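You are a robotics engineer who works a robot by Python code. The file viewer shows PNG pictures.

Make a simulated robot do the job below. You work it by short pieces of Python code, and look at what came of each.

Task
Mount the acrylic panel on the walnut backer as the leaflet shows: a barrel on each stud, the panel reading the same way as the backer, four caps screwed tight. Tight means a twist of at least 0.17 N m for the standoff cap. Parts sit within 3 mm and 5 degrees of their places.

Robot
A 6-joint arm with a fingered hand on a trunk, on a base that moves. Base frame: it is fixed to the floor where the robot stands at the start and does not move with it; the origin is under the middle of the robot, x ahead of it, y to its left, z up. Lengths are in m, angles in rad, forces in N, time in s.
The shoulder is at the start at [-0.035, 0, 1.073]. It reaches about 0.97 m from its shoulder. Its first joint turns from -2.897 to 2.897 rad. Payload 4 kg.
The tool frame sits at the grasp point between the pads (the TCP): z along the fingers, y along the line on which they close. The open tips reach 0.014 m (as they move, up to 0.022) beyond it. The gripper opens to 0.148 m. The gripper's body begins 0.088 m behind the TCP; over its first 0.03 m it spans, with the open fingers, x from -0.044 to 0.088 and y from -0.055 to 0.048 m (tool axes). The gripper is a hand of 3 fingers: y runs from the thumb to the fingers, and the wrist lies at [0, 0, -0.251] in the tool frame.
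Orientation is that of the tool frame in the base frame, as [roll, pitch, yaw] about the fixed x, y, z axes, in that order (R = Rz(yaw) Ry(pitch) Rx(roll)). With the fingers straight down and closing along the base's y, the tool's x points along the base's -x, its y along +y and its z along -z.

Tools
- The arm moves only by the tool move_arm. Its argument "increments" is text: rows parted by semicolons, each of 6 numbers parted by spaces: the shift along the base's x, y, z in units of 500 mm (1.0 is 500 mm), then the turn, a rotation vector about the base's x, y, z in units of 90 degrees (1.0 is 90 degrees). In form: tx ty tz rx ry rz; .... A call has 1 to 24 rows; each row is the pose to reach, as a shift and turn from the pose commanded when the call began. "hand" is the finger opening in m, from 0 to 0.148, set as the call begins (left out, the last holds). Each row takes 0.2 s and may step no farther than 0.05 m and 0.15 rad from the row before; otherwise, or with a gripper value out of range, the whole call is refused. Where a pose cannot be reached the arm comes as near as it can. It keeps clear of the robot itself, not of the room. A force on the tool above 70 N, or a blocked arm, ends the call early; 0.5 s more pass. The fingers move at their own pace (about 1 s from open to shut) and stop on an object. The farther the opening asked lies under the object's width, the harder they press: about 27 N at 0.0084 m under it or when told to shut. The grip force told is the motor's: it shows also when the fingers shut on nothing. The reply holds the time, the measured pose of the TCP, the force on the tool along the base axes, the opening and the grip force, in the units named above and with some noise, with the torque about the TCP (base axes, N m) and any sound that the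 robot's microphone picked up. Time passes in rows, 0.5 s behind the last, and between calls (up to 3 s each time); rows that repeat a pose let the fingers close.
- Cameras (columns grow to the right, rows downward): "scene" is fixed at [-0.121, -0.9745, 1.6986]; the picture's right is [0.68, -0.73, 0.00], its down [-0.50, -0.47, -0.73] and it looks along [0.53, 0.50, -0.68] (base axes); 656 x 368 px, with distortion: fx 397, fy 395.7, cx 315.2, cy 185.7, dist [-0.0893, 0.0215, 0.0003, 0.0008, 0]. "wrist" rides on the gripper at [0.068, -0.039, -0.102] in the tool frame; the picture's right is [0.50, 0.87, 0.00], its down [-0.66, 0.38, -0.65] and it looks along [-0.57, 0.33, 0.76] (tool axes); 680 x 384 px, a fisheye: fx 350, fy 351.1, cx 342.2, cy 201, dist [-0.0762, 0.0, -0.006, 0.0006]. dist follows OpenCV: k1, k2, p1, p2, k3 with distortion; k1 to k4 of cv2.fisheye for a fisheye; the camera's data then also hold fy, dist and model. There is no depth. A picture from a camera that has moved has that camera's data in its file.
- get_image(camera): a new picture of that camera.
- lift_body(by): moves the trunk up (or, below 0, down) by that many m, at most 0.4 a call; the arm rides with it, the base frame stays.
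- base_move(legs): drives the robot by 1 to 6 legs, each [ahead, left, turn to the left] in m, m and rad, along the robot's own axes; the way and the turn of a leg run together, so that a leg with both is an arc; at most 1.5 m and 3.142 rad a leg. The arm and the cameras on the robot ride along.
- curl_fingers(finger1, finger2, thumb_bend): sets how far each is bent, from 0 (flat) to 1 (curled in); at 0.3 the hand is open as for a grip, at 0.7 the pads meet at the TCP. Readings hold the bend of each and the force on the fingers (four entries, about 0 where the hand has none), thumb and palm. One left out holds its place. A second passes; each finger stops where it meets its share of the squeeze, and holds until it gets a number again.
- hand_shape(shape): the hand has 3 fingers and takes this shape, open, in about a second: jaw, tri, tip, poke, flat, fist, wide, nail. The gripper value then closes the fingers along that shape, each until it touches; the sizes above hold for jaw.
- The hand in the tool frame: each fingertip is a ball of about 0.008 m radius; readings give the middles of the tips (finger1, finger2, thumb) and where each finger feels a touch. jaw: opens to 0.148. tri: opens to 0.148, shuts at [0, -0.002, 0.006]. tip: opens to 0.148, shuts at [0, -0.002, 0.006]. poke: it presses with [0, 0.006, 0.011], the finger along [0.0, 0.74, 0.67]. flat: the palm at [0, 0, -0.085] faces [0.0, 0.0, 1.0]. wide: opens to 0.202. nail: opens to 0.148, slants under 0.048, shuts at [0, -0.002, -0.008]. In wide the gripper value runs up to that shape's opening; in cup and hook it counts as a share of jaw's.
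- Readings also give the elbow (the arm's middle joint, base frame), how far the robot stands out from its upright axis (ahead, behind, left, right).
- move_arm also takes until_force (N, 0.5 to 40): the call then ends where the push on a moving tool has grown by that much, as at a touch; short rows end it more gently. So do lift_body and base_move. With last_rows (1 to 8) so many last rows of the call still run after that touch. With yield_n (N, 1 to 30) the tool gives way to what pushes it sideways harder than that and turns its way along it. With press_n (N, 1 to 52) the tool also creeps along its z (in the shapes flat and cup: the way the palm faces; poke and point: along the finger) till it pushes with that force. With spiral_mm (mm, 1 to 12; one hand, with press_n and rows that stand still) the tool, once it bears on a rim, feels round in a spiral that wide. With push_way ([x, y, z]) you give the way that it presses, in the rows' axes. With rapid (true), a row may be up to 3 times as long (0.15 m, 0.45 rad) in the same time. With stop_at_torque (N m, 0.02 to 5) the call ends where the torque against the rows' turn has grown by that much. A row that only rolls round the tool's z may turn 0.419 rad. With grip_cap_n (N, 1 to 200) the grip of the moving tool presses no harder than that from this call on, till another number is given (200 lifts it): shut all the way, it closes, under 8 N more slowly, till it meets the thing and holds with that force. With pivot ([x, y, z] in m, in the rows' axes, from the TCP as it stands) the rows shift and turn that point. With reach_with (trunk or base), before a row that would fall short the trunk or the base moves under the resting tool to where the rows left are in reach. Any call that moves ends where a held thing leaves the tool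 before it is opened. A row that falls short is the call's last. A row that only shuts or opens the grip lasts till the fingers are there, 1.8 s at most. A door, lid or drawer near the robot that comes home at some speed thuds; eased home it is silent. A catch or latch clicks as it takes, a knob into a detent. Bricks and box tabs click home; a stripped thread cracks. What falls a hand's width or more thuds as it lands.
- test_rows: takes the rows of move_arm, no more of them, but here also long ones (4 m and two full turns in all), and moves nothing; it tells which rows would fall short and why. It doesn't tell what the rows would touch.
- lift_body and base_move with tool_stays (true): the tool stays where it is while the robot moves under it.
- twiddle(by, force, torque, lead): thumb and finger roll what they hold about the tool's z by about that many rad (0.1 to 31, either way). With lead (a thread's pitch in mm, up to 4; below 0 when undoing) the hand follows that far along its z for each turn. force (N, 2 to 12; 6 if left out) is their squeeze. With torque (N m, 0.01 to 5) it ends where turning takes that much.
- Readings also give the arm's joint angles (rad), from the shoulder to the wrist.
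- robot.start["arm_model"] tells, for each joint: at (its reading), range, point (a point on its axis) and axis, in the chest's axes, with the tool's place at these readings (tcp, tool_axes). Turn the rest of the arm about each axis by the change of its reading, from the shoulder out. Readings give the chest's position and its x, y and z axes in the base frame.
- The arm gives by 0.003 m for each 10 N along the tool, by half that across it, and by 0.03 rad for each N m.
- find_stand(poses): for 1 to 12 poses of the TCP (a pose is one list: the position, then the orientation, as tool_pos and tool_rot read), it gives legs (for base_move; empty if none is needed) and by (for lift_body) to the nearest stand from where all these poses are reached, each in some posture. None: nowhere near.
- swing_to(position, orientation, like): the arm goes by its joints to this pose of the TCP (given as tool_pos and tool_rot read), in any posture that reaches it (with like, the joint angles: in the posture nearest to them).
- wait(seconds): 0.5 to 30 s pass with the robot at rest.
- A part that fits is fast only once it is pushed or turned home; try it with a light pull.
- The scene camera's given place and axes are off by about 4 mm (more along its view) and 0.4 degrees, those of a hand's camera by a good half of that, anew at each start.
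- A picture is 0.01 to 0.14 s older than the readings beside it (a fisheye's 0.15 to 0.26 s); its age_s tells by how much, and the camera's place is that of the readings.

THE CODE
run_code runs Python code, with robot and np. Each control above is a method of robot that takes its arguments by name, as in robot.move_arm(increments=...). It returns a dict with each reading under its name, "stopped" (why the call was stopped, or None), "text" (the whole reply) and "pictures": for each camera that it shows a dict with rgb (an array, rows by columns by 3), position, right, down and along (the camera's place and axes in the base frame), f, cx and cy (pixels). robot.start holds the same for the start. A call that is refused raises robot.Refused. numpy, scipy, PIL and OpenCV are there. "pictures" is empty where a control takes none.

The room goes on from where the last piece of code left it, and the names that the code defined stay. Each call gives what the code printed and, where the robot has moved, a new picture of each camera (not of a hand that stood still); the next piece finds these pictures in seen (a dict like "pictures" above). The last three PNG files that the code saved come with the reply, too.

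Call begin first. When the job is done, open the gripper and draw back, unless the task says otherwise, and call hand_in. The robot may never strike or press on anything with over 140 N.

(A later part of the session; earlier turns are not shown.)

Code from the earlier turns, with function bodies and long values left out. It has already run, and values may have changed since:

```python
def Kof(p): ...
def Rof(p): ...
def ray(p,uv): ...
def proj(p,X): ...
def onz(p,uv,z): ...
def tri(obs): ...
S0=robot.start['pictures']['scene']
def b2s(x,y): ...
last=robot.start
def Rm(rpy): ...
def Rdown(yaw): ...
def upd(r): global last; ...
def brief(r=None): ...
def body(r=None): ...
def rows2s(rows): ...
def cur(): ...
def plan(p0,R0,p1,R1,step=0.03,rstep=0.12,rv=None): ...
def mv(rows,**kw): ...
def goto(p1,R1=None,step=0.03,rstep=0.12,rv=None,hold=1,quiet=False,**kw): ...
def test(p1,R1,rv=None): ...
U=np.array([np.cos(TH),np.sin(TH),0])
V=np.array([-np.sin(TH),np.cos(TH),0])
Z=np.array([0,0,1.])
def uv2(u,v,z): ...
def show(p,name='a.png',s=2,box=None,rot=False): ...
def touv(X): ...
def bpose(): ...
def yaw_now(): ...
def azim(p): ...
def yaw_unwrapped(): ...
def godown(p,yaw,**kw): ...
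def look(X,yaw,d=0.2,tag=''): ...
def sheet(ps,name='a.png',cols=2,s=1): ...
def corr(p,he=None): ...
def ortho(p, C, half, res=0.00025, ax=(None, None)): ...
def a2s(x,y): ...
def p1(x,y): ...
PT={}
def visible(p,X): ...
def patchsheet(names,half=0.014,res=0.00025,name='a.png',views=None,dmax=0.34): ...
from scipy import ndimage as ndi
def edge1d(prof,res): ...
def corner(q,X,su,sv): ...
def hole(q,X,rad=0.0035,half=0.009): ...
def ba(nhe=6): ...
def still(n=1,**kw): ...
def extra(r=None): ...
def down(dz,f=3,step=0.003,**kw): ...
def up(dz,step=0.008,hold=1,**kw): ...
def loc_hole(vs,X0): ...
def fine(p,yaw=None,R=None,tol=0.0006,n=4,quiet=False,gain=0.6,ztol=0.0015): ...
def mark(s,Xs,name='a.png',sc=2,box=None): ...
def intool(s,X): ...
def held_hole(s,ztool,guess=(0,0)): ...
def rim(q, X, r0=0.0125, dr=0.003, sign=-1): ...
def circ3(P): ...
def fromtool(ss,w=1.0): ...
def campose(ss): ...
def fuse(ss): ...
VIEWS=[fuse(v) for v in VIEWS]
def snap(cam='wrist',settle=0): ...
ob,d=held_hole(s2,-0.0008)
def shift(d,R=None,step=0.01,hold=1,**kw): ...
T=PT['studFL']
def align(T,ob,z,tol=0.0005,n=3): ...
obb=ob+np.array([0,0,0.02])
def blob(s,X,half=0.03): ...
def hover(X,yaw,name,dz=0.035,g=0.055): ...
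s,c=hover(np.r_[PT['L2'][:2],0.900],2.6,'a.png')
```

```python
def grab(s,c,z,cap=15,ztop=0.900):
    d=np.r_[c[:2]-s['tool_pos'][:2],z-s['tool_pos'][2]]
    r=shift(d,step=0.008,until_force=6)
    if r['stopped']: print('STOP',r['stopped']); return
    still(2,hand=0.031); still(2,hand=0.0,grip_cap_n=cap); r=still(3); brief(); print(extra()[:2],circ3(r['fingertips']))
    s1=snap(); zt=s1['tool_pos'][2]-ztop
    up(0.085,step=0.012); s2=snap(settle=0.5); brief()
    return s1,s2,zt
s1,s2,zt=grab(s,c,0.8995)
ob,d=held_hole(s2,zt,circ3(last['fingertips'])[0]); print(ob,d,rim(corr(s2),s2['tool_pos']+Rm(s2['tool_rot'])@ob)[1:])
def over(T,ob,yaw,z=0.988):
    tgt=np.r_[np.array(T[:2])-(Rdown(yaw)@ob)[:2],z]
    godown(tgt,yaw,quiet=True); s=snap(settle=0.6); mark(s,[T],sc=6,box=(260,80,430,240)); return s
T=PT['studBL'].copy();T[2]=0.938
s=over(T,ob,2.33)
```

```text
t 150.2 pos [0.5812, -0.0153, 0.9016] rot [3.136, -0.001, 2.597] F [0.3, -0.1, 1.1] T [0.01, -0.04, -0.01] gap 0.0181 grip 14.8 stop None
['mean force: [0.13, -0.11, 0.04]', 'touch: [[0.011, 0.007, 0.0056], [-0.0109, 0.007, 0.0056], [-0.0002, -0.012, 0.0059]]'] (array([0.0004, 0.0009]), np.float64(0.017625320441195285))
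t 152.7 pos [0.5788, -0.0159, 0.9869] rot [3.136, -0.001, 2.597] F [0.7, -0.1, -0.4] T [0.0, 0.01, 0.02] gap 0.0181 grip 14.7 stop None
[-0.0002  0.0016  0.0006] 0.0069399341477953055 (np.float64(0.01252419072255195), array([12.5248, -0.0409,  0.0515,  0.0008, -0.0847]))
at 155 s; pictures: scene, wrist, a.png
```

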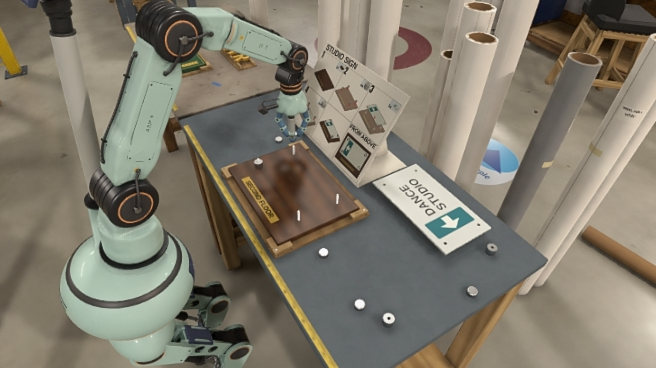

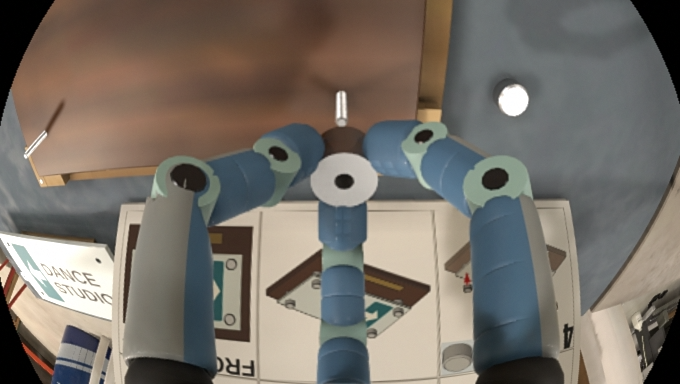

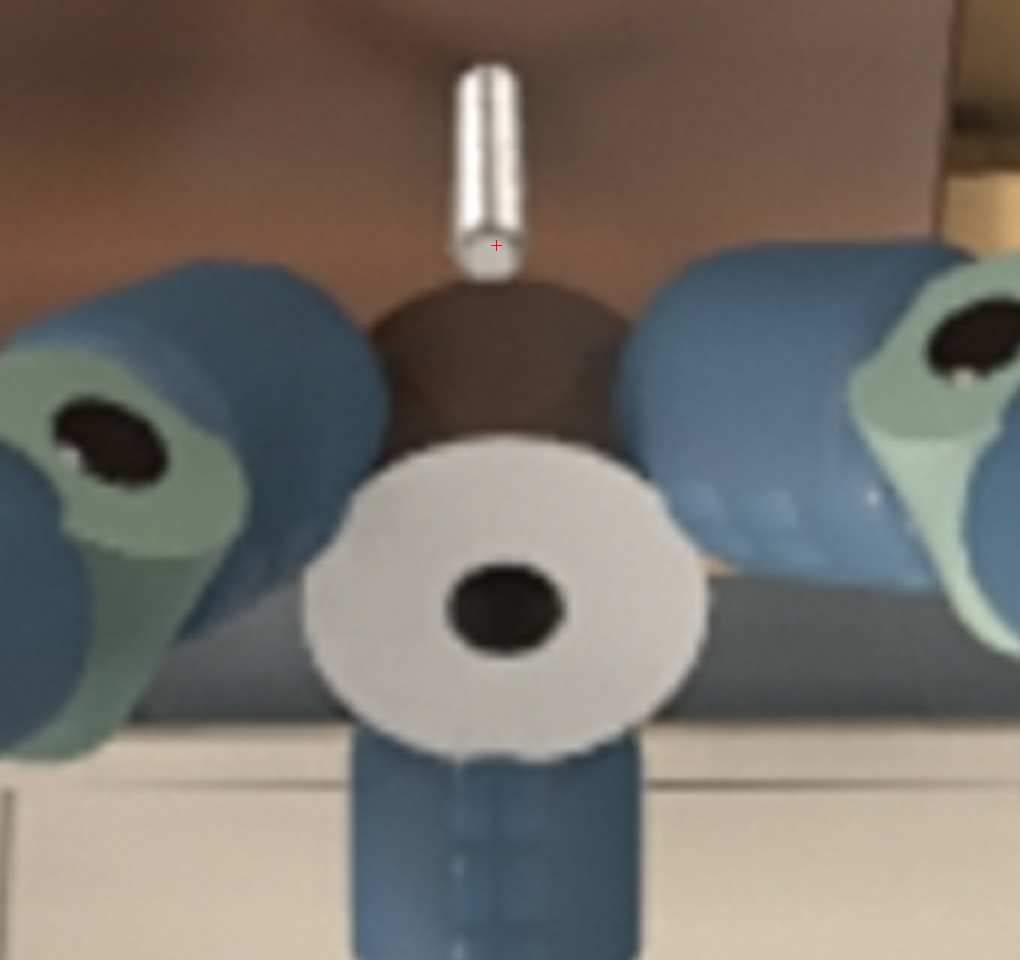

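```python
def crop2px(x,y,sc=6,box=(260,80)): return np.array([box[0]+(x+.5)/sc-.5,box[1]+(y+.5)/sc-.5])
def insert(s,Tv,ob,L=0.020,zstud=0.9385,zseat=0.906):
    Rt=Rm(s['tool_rot']); Pw=s['tool_pos']+Rt@(ob+np.array([0,0,L]))
    d=np.r_[Tv[:2]-Pw[:2],zstud+0.004-Pw[2]]; print('shift',d*1000)
    shift(d,step=0.008)
    r=down(0.012,f=2.5,step=0.002); brief()
    if r['stopped']: return False
    r=down(zstud-0.008-zseat+0.004,f=4,step=0.002); r=still(3); brief(); print(extra()[:1],'bottom z',last['tool_pos'][2]-ob[2]-L)
    return True
Tv=onz(corr(s),crop2px(490,256),0.9385); print(touv(Tv))
ok=insert(s,Tv,ob)
s=snap(); show(s,'a.png',5,(260,80,430,240))
```

```text
[ 0.593  -0.0841  0.9385]
shift [ -0.2758  -1.3229 -23.1034]
t 158.0 pos [0.5437, -0.2504, 0.9515] rot [3.137, -0.002, 2.336] F [1.4, 1.6, -0.1] T [0.02, 0.0, 0.02] gap 0.0185 grip 15.2 stop None
t 162.3 pos [0.543, -0.2499, 0.926] rot [3.139, -0.002, 2.336] F [0.2, -0.9, -0.3] T [0.02, 0.01, 0.02] gap 0.0185 grip 14.8 stop None
['mean force: [0.33, 0.04, 0.72]'] bottom z 0.905415345544957
at 162 s; pictures: scene, wrist, a.png
```

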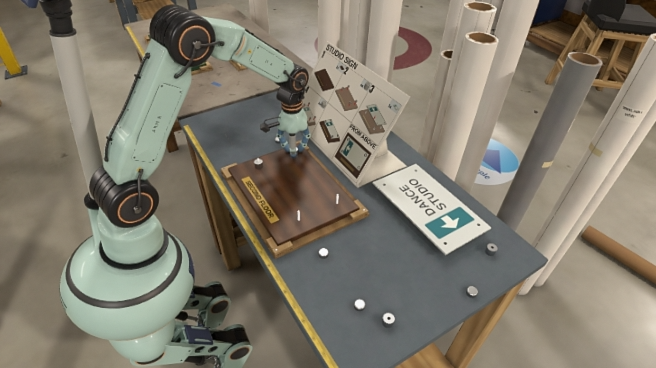

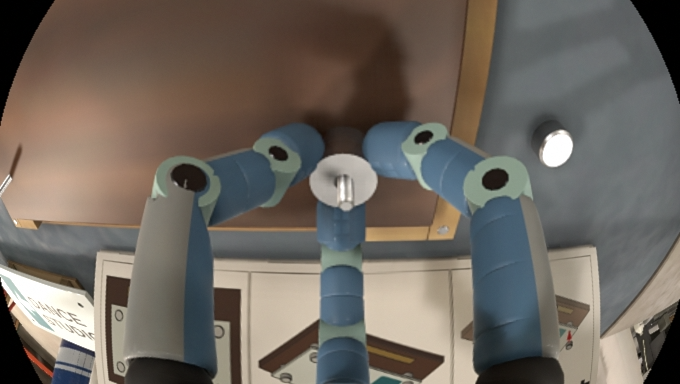

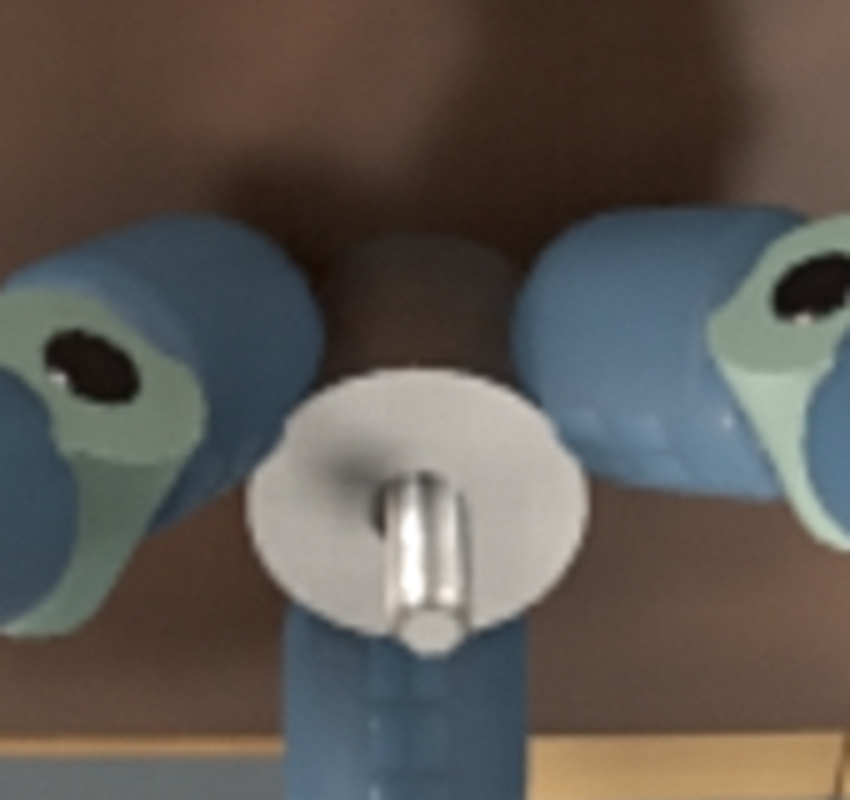

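```python
still(2,hand=0.055); up(0.06,step=0.012)
s,c=hover(uv2(0.511,-0.682,0.900),1.6,'a.png')
```

```text
score 2.791195 found [ 0.5096 -0.6797  0.9   ] rad 0.011764767064009354 moved [-0.6797  2.6373  0.    ]
at 171 s; pictures: scene, wrist, a.png
```

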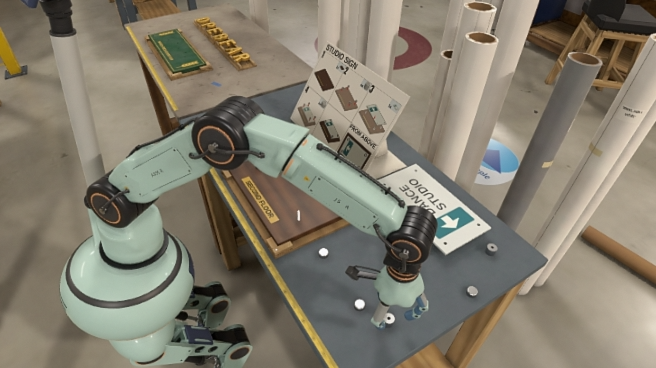

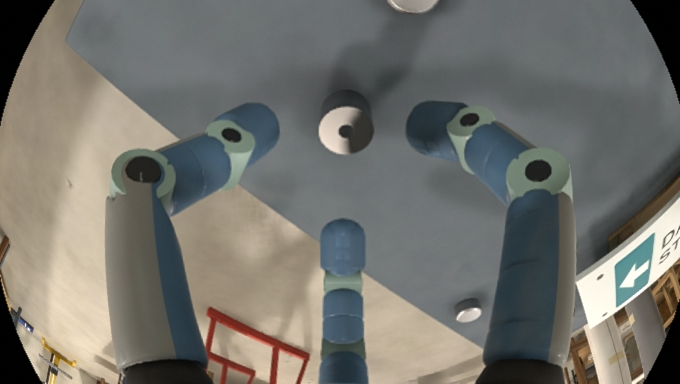

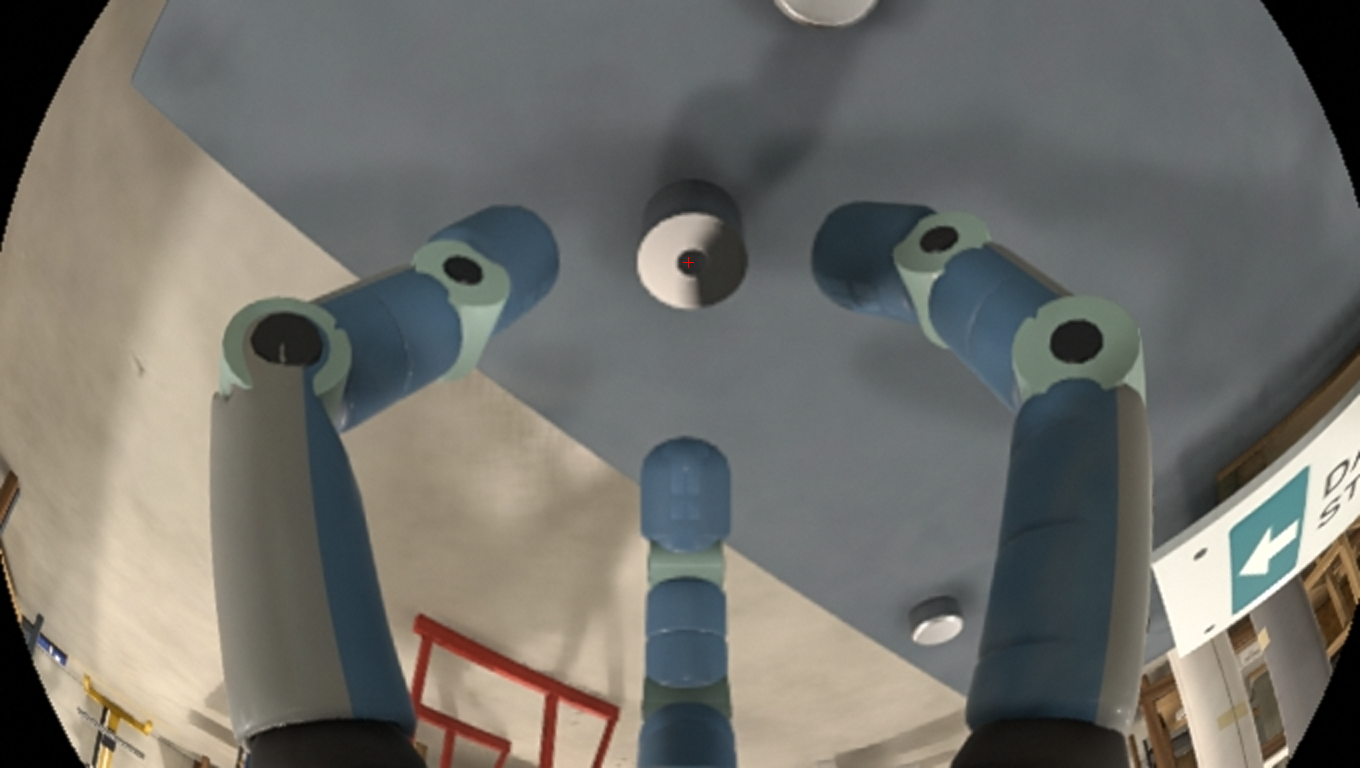

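```python
c=onz(corr(s),crop2px(692,261,2,(0,0)),0.900)
s1,s2,zt=grab(s,c,0.8995)
T=PT['studFR'].copy();T[2]=0.9385
ob=np.r_[circ3(last['fingertips'])[0],zt]
s=over(T,ob,2.33)
ob,d=held_hole(s,zt,ob[:2]); print(ob,d,rim(corr(s),s['tool_pos']+Rm(s['tool_rot'])@ob)[1:])
mark(s,[T,s['tool_pos']+Rm(s['tool_rot'])@ob],sc=6,box=(260,80,430,240));
```

```text
t 176.6 pos [0.2968, -0.7963, 0.8997] rot [3.138, 0.001, 1.597] F [0.3, 0.3, 0.1] T [0.02, 0.01, -0.02] gap 0.0208 grip 10.2 stop None
['mean force: [0.1, 0.21, 0.02]', 'touch: [[0.0098, 0.0057, 0.0052], [-0.0104, 0.0056, 0.0058], [0.0011, -0.0116, 0.0051]]'] (array([-0.    , -0.0008]), np.float64(0.017580098402223188))
t 179.2 pos [0.2953, -0.7934, 0.9844] rot [3.138, 0.001, 1.597] F [-0.6, -0.2, -0.2] T [0.02, 0.02, -0.01] gap 0.0208 grip 14.5 stop None
[-0.0004  0.0002 -0.0006] 0.006997323355908431 (np.float64(0.012436356435873944), array([12.4419,  0.051 ,  0.0232, -0.0122,  0.0539]))
at 183 s; pictures: scene, wrist, a.png
```

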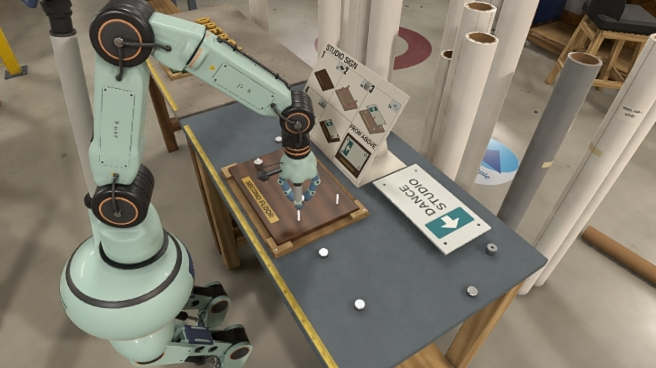

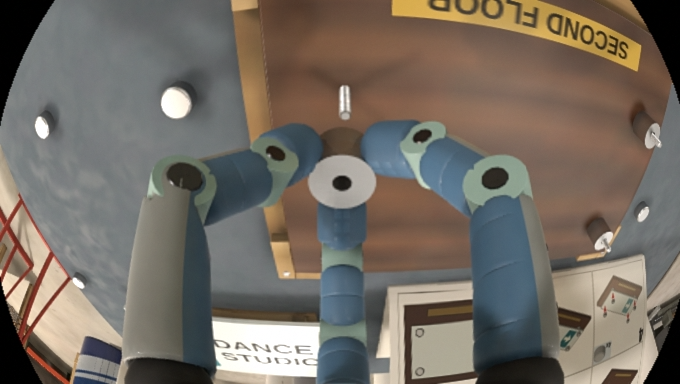

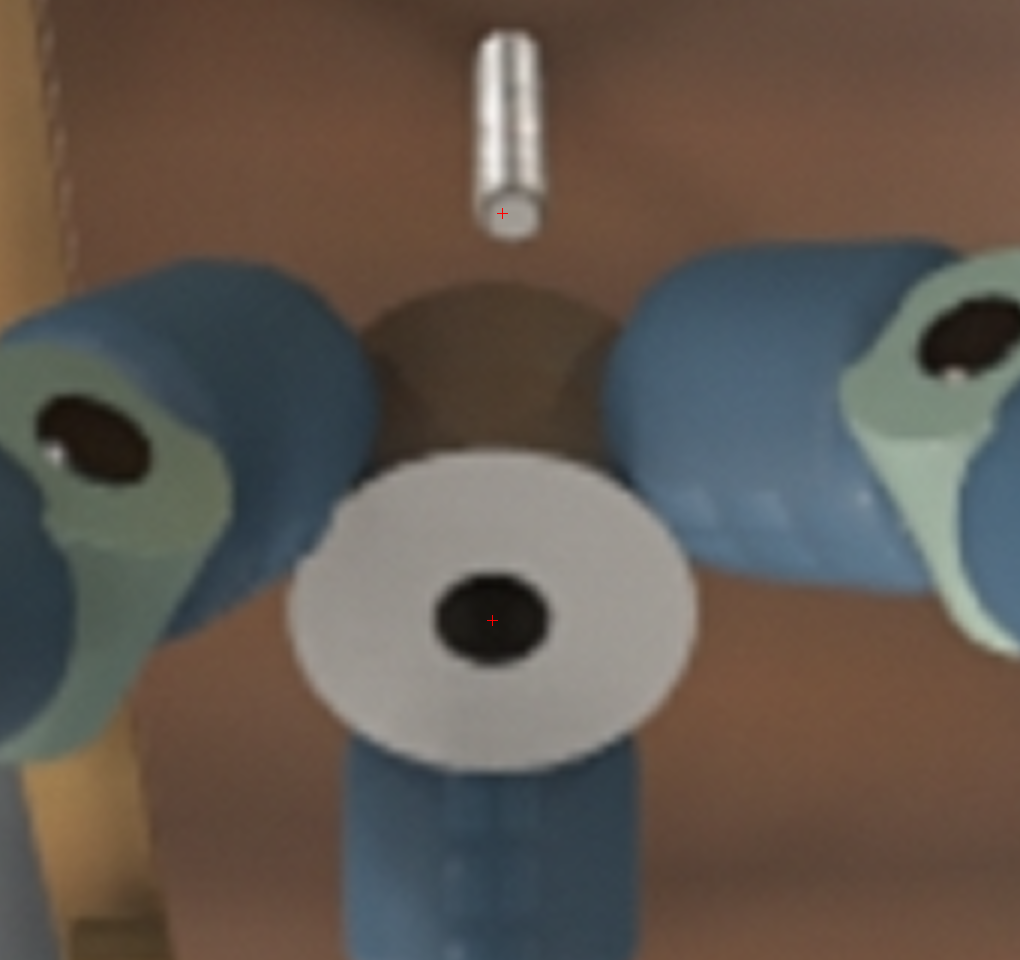

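```python
Tv=onz(corr(s),crop2px(512,215),0.9385); print(touv(Tv))
ok=insert(s,Tv,ob)
s=snap(); show(s,'a.png',5,(260,80,430,240))
```

```text
[ 0.4753 -0.3346  0.9385]
shift [ -2.157    2.3542 -25.0266]
t 185.4 pos [0.3594, -0.4559, 0.9512] rot [-3.14, -0.003, 2.33] F [0.1, 0.5, -0.4] T [-0.02, 0.0, 0.0] gap 0.0208 grip 15.5 stop None
t 189.6 pos [0.3586, -0.4578, 0.9256] rot [-3.14, -0.003, 2.33] F [0.3, 0.1, 1.0] T [-0.01, 0.01, 0.01] gap 0.0207 grip 15.2 stop None
['mean force: [-0.24, 0.01, 0.33]'] bottom z 0.9061975282283523
at 190 s; pictures: scene, wrist, a.png
```

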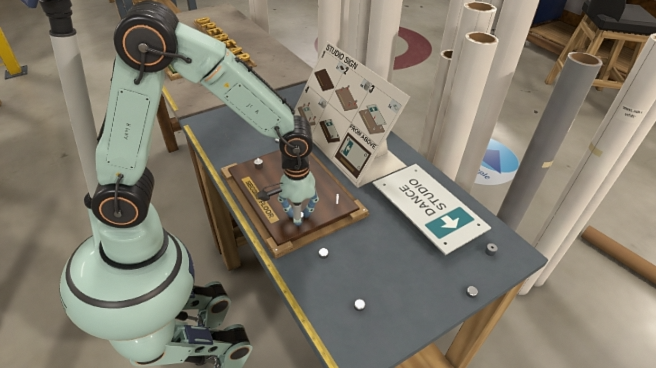

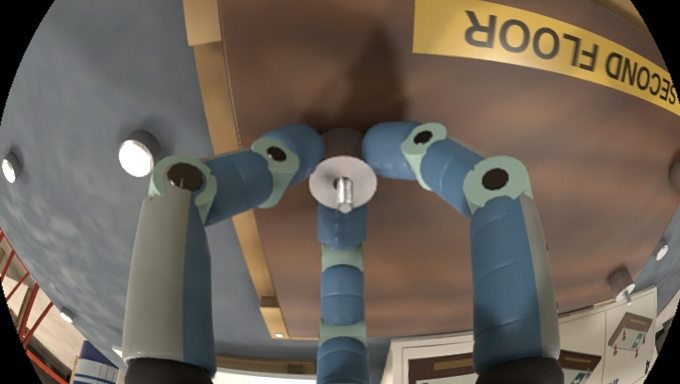

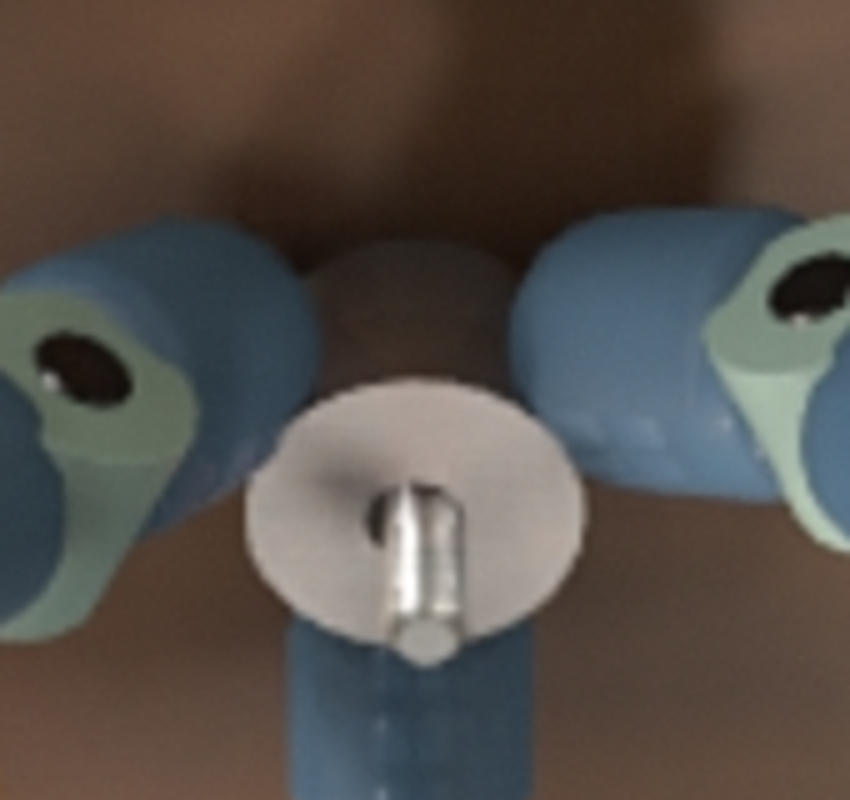

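```python
still(2,hand=0.055); up(0.10,step=0.02)
def rayd(q,uv,C):
    d=ray(q,uv); w=C-q['position']; return np.linalg.norm(w-(w@d)*d)
ch=np.array(last['chest position']); az=np.array(last['chest axes'])[:,2]
print(touv(ch),az,last['chest axes'])
az=0.1685*U+0.9857*Z
sil=[(corr(VIEWS[6]),(268,322)),(corr(VIEWS[6]),(443,330)),(corr(VIEWS[4]),(310,1073-768)),(corr(VIEWS[5]),(1056-680,1075-768)),(corr(VIEWS[3]),(812-680,520-384)),(corr(VIEWS[0]),(580,50))]
for sdown in (0.24,0.28,0.32):
    C=ch-sdown*az; print(sdown,touv(C),[round(rayd(q,uv,C),3) for q,uv in sil],[round(rayd(seen['scene'],uv,C),3) for uv in [(60,280),(193,265)]])
for uv in [(68,42),(182,125)]: pass
print('edge',touv(onz(corr(s1),(343,5),0.88)), touv(onz(corr(VIEWS[10]),(430,30),0.88)),touv(onz(corr(VIEWS[10]),(448,30),0.88)),touv(onz(corr(VIEWS[10]),(456,30),0.88)))
show(VIEWS[4],'a.png',3,(100,180,420,384)); show(VIEWS[3],'b.png',3,(0,0,340,384))
```

```text
[ 0.0717 -0.202   1.0777] [-0.169   0.0001  0.9856] [[0.9467, -0.2743, -0.169], [0.2783, 0.9605, 0.0001], [0.1623, -0.0471, 0.9856]]
0.24 [ 0.0313 -0.202   0.8411] [np.float64(0.175), np.float64(0.16), np.float64(0.181), np.float64(0.176), np.float64(0.208), np.float64(0.186)] [np.float64(0.155), np.float64(0.173)]
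0.28 [ 0.0246 -0.202   0.8017] [np.float64(0.17), np.float64(0.163), np.float64(0.172), np.float64(0.17), np.float64(0.192), np.float64(0.167)] [np.float64(0.164), np.float64(0.173)]
0.32 [ 0.0178 -0.202   0.7623] [np.float64(0.172), np.float64(0.172), np.float64(0.169), np.float64(0.17), np.float64(0.177), np.float64(0.149)] [np.float64(0.176), np.float64(0.177)]
edge [ 0.4655 -0.6375  0.88  ] [ 0.356  -0.0483  0.88  ] [ 0.3439 -0.0498  0.88  ] [ 0.3384 -0.0506  0.88  ]
at 193 s; pictures: scene, wrist, a.png, b.png
```

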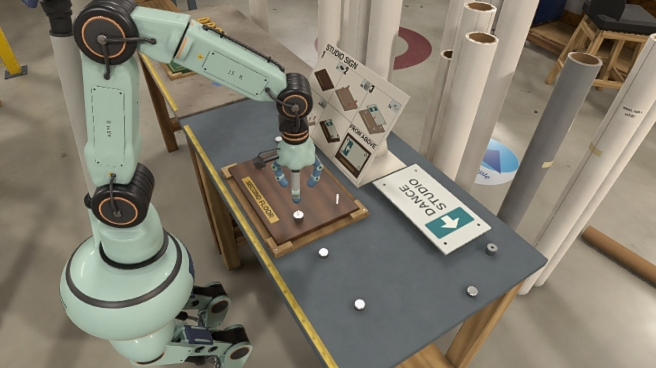

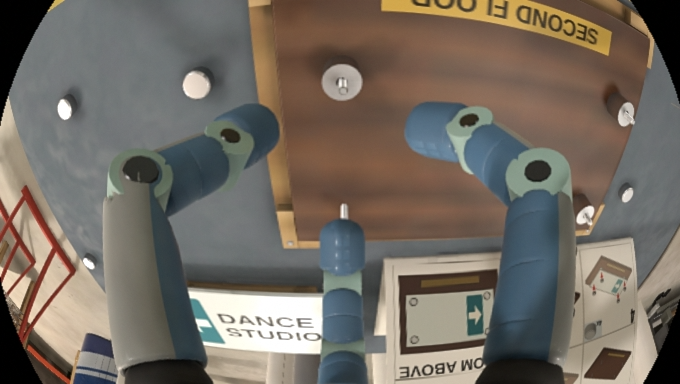

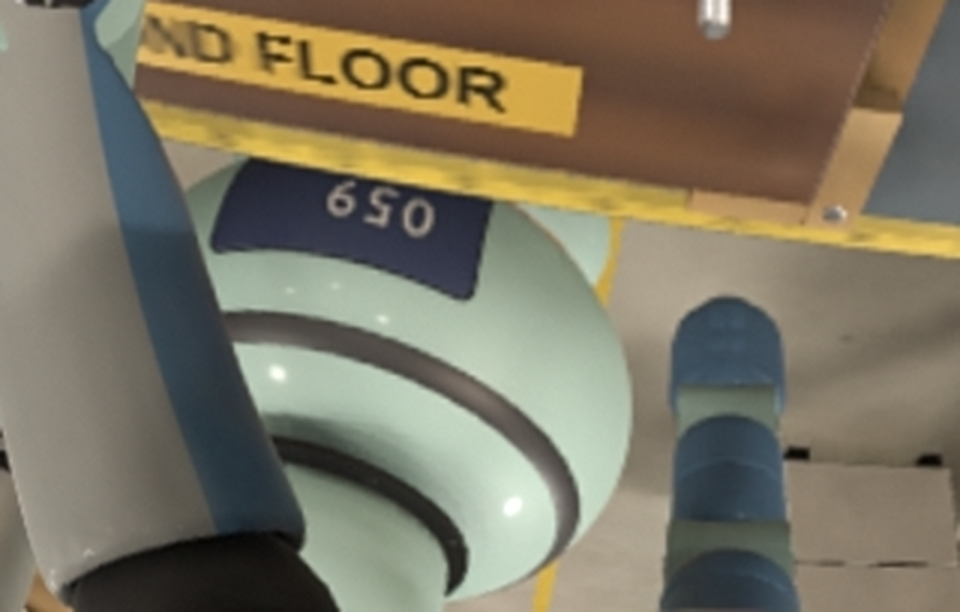

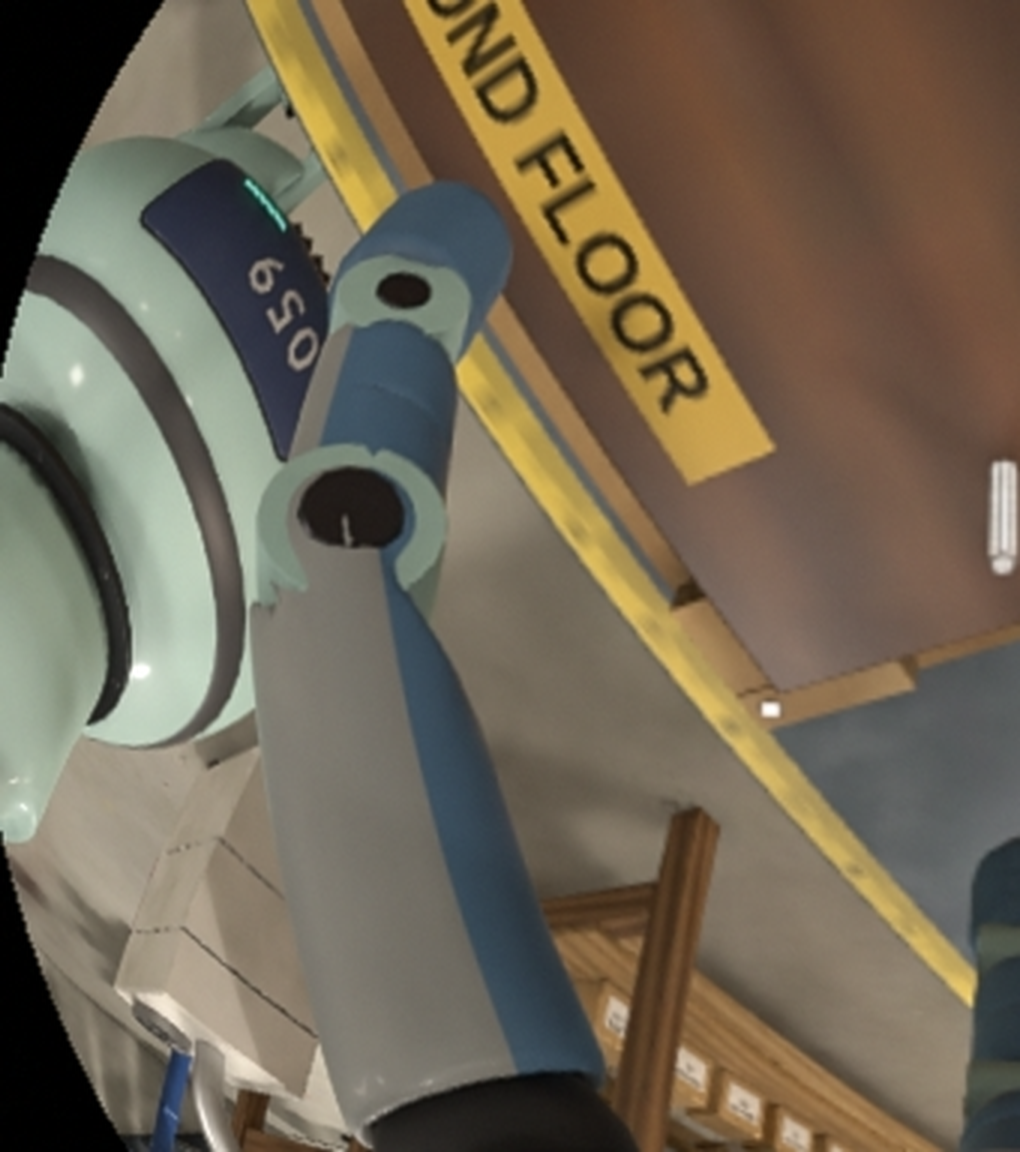

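```python
for leg in ([0,-0.12,0],[0,-0.06,0],[0,-0.05,0],[0.03,0,0],[0.03,0,0]):
    t0=last['t']; r=upd(robot.base_move(legs=[leg])); print(leg,round(r['t']-t0,2),r['stopped'],bpose(),extra()[:-1])
    if r['stopped']: break
brief()
```

```text
[0, -0.12, 0] 2.1 None (array([ 0.1362, -0.3225]), -0.284) []
[0, -0.06, 0] 1.5 None (array([ 0.1345, -0.3834]), -0.288) []
[0, -0.05, 0] 1.5 None (array([ 0.1372, -0.4287]), -0.285) []
[0.03, 0, 0] 1.3 None (array([ 0.1617, -0.4294]), -0.282) []
[0.03, 0, 0] 1.2 None (array([ 0.1954, -0.4317]), -0.286) []
t 200.1 pos [0.3519, -0.6939, 1.0282] rot [-3.141, -0.003, 2.326] F [0.1, -0.3, -0.4] T [-0.02, 0.04, -0.02] gap 0.0555 grip 0.0 stop None
at 200 s; pictures: scene, wrist
```

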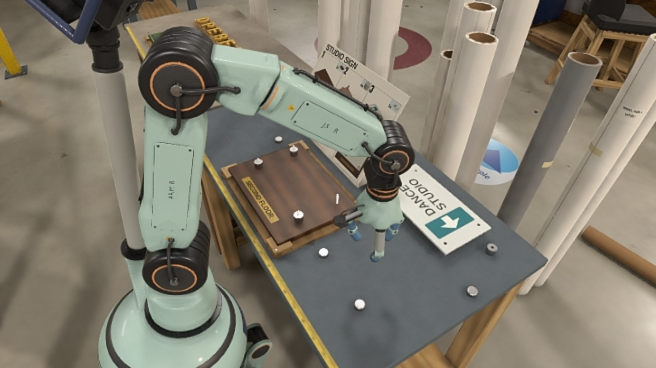

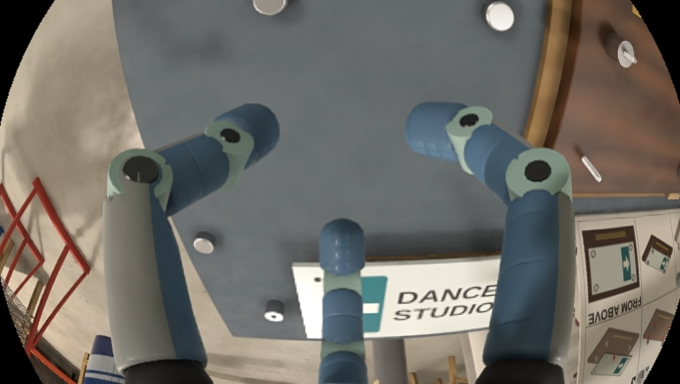

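```python
for leg in ([0.022,-0.02,0],[0.018,0,0]):
    t0=last['t']; r=upd(robot.base_move(legs=[leg])); print(leg,round(r['t']-t0,2),r['stopped'],bpose(),extra()[:-1])
    if r['stopped']: break
s=snap(settle=0.5)
X,e=tri([(corr(s),(274,317)),(S0,b2s(1248,630))]); 
for z in (0.90,0.935,0.98):
    print(z,test(uv2(0.863,-0.663,z),Rdown(2.0)))
print(test(uv2(0.824,-0.517,0.99),Rdown(2.854)))
mark(s,[PT['studFR'],PT['studBR'],PT['cap']]);
```

```text
[0.022, -0.02, 0] 1.1 None (array([ 0.2187, -0.4499]), -0.288) []
[0.018, 0, 0] 1.2 None (array([ 0.24  , -0.4468]), -0.283) []
0.9 every row is in reach
fingertips at the last pose, as now bent (base frame): [[0.641, -0.847, 0.895], [0.667, -0.902, 0.895], [0.606, -0.896, 0.895]]
0.935 every row is in reach
fingertips at the last pose, as now bent (base frame): [[0.641, -0.847, 0.93], [0.667, -0.902, 0.93], [0.606, -0.896, 0.93]]
0.98 every row is in reach
fingertips at the last pose, as now bent (base frame): [[0.641, -0.847, 0.975], [0.667, -0.902, 0.975], [0.606, -0.896, 0.975]]
every row is in reach
fingertips at the last pose, as now bent (base frame): [[0.618, -0.705, 0.985], [0.677, -0.722, 0.985], [0.632, -0.764, 0.985]]
at 203 s; pictures: scene, wrist, a.png
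```

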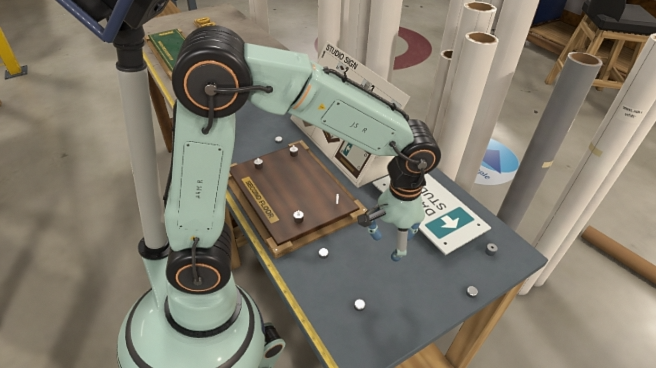

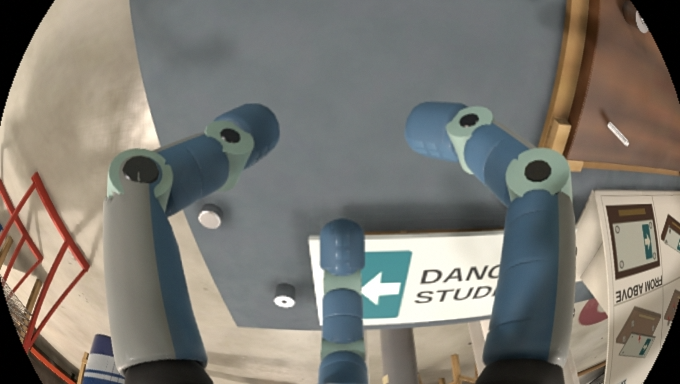

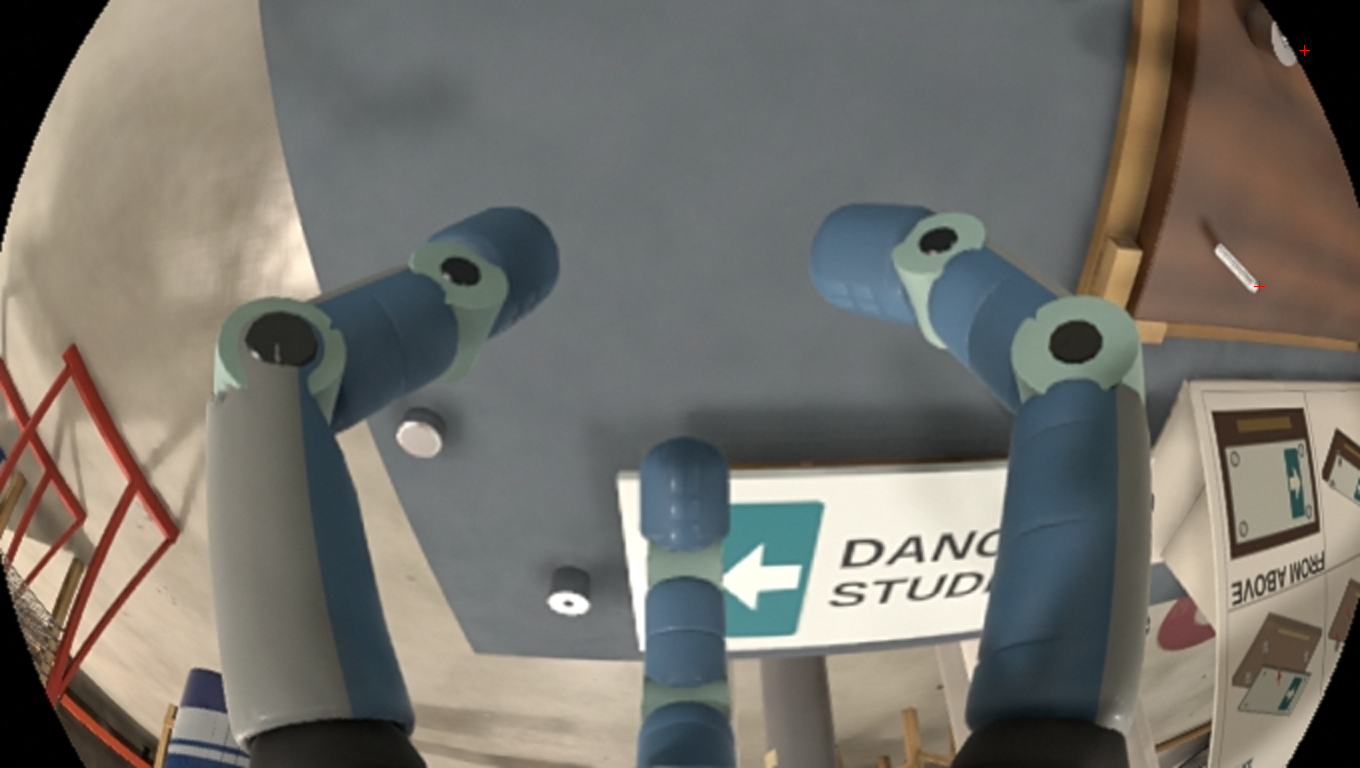

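```python
X=onz(corr(s),crop2px(569,602,2,(0,0)),0.900); print(touv(X))
s,c=hover(X,2.854,'a.png',g=0.05); print(last['joint angles'])
```

```text
[ 0.8532 -0.6585  0.9   ]
score 5.8438773 found [ 0.8562 -0.6588  0.9   ] rad 0.012481401013602584 moved [ 2.7417 -1.0811  0.    ]
[0.326, 0.862, 0.0, 0.792, 0.061, 1.325, -1.902]
at 207 s; pictures: scene, wrist, a.png
```

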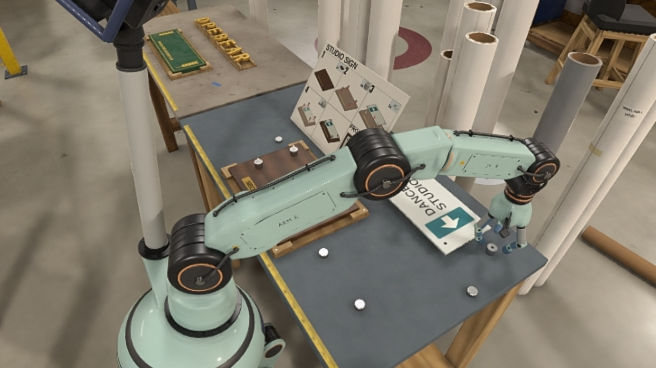

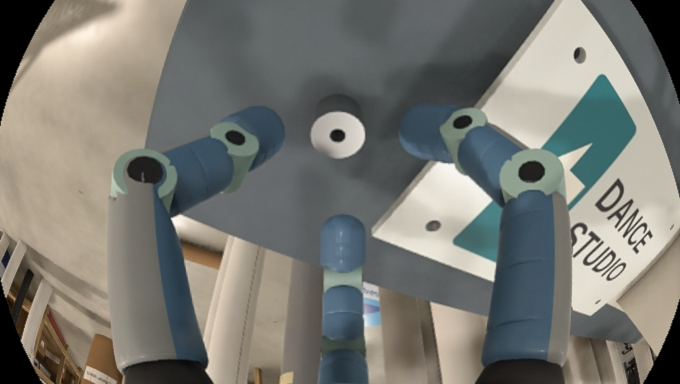

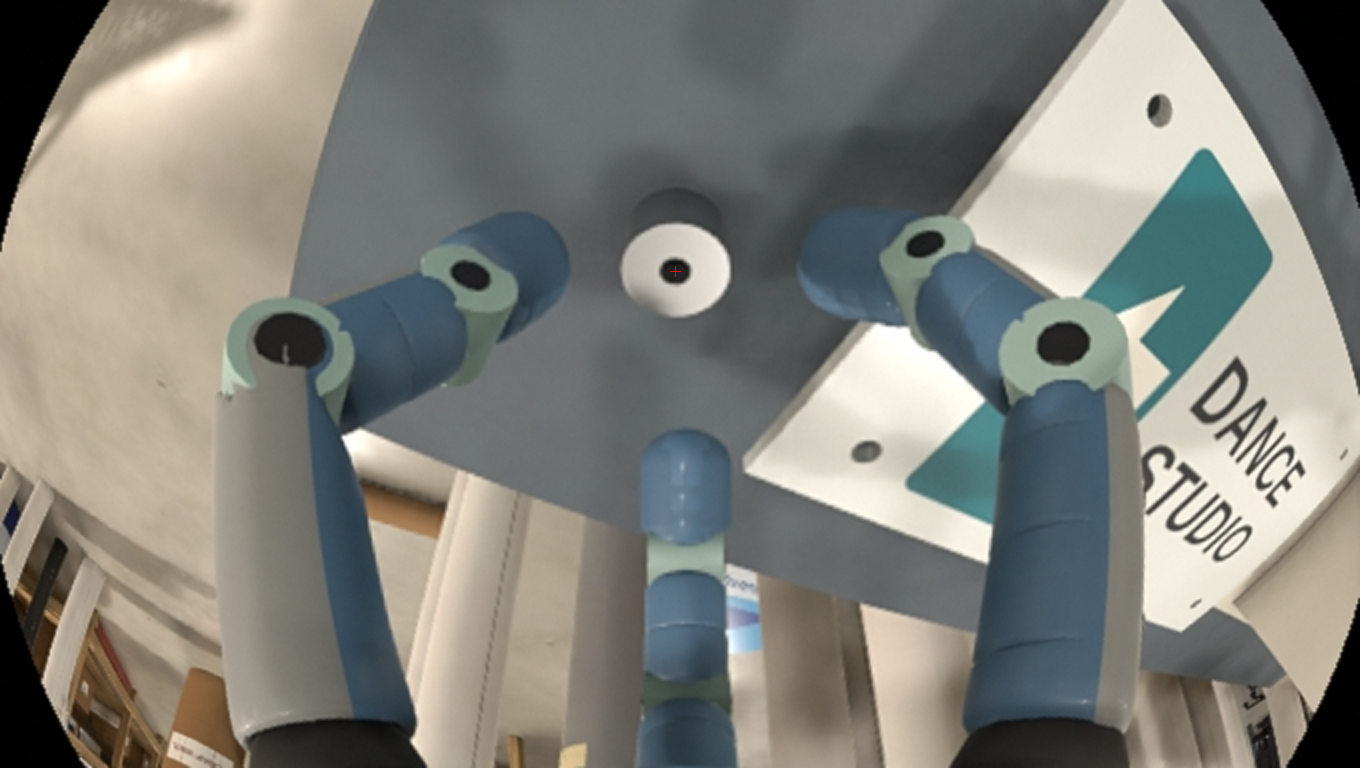

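```python
PV=[s]
for z in (0.905,0.912,0.92):
    h1=onz(corr(s),crop2px(1160,110,2,(0,0)),z);h2=onz(corr(s),crop2px(866,452,2,(0,0)),z)
    print(z,touv(onz(corr(s),crop2px(750,471,2,(0,0)),z)),np.linalg.norm(h1-h2))
s1,s2,zt=grab(s,c,0.8995); PV+=[s2]
T=PT['studBR'].copy();T[2]=0.9385
ob=np.r_[circ3(last['fingertips'])[0],zt]
goto(uv2(0.65,-0.50,0.995),quiet=True)
s=over(T,ob,2.33)
ob,d=held_hole(s,zt,ob[:2]); print(ob,d,rim(corr(s),s['tool_pos']+Rm(s['tool_rot'])@ob)[1:])
mark(s,[T,s['tool_pos']+Rm(s['tool_rot'])@ob],sc=6,box=(260,80,430,240));
```

```text
0.905 [ 0.8987 -0.6109  0.905 ] 0.12575918068433184
0.912 [ 0.8927 -0.6155  0.912 ] 0.11913624375395168
0.92 [ 0.8858 -0.6207  0.92  ] 0.1115671729763744
t 211.9 pos [0.6343, -0.8759, 0.8973] rot [3.139, 0.005, 2.852] F [-0.2, -0.5, 1.1] T [0.02, -0.03, 0.02] gap 0.0213 grip 14.9 stop None
['mean force: [0.05, -0.27, -0.27]', 'touch: [[0.0096, 0.0068, 0.0048], [-0.0111, 0.0052, 0.0049], [0.0012, -0.012, 0.0049]]'] (array([0.0005, 0.    ]), np.float64(0.017343485406893355))
t 214.5 pos [0.6334, -0.8761, 0.9838] rot [3.139, 0.005, 2.852] F [0.0, 0.9, -0.7] T [-0.03, -0.02, 0.0] gap 0.0213 grip 14.9 stop None
[ 0.0002  0.0009 -0.0026] 0.0069621292677875 (np.float64(0.012414018887503032), array([12.4156,  0.009 , -0.0364, -0.0312, -0.0386]))
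at 219 s; pictures: scene, wrist, a.png
```

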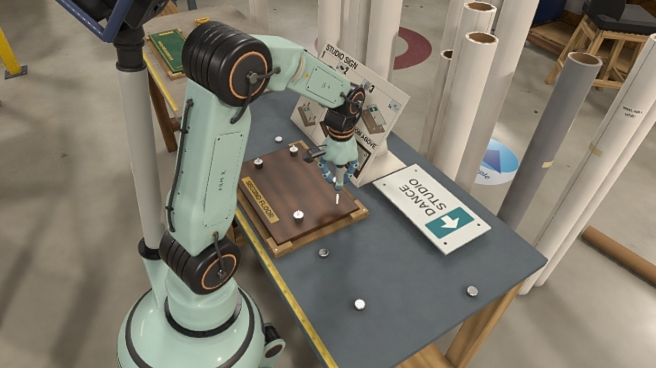

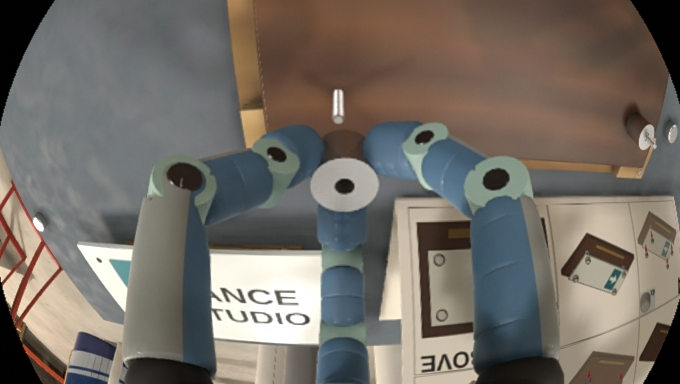

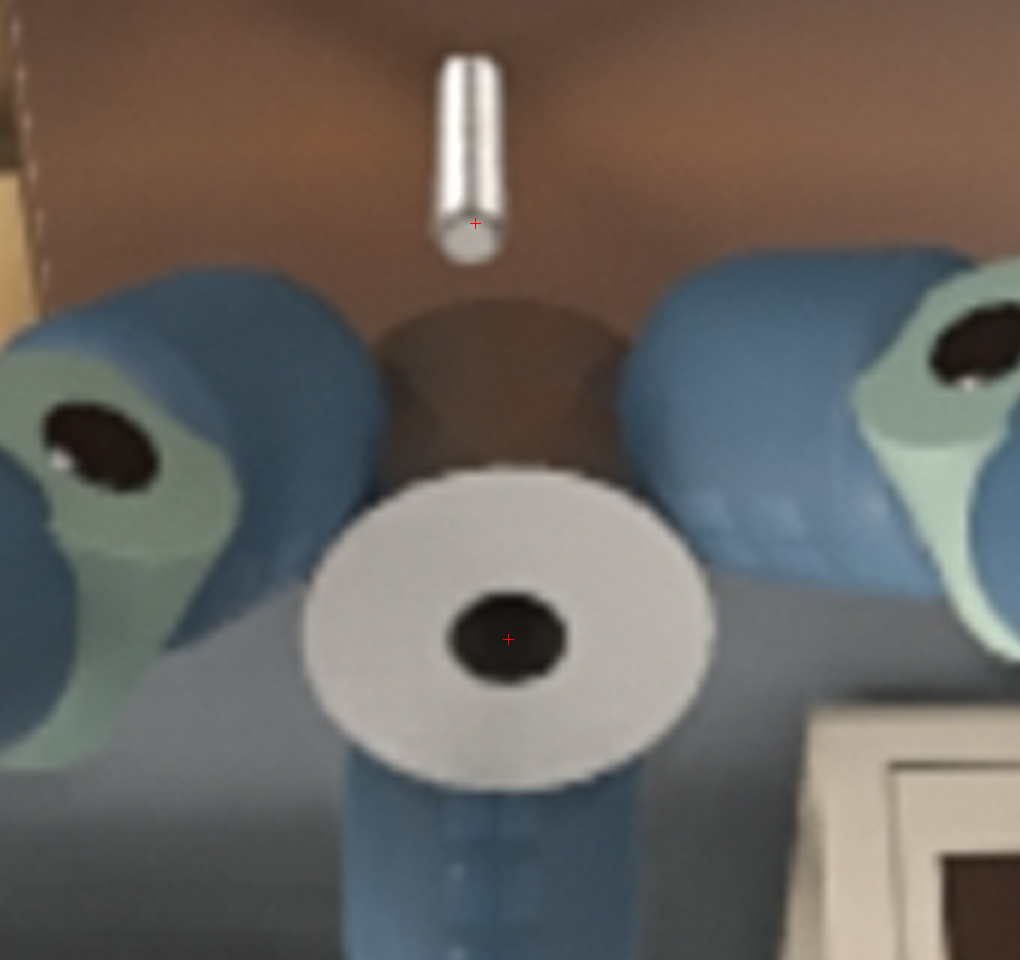

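```python
Tv=onz(corr(s),crop2px(469,240),0.939); print(touv(Tv))
ok=insert(s,Tv,ob,zstud=0.939)
s=snap(); show(s,'a.png',5,(260,80,430,240))
```

```text
[ 0.5954 -0.334   0.939 ]
shift [ -0.1421  -2.6447 -29.0946]
t 222.1 pos [0.477, -0.4897, 0.9471] rot [3.137, -0.006, 2.33] F [0.0, -0.2, -0.1] T [-0.01, -0.02, -0.01] gap 0.0212 grip 14.7 stop None
t 226.2 pos [0.477, -0.4891, 0.9251] rot [3.138, -0.007, 2.331] F [-0.4, 0.3, 1.0] T [0.01, 0.02, -0.01] gap 0.021 grip 15.2 stop None
['mean force: [-0.52, 0.08, 0.81]'] bottom z 0.9077420744123911
at 226 s; pictures: scene, wrist, a.png
```

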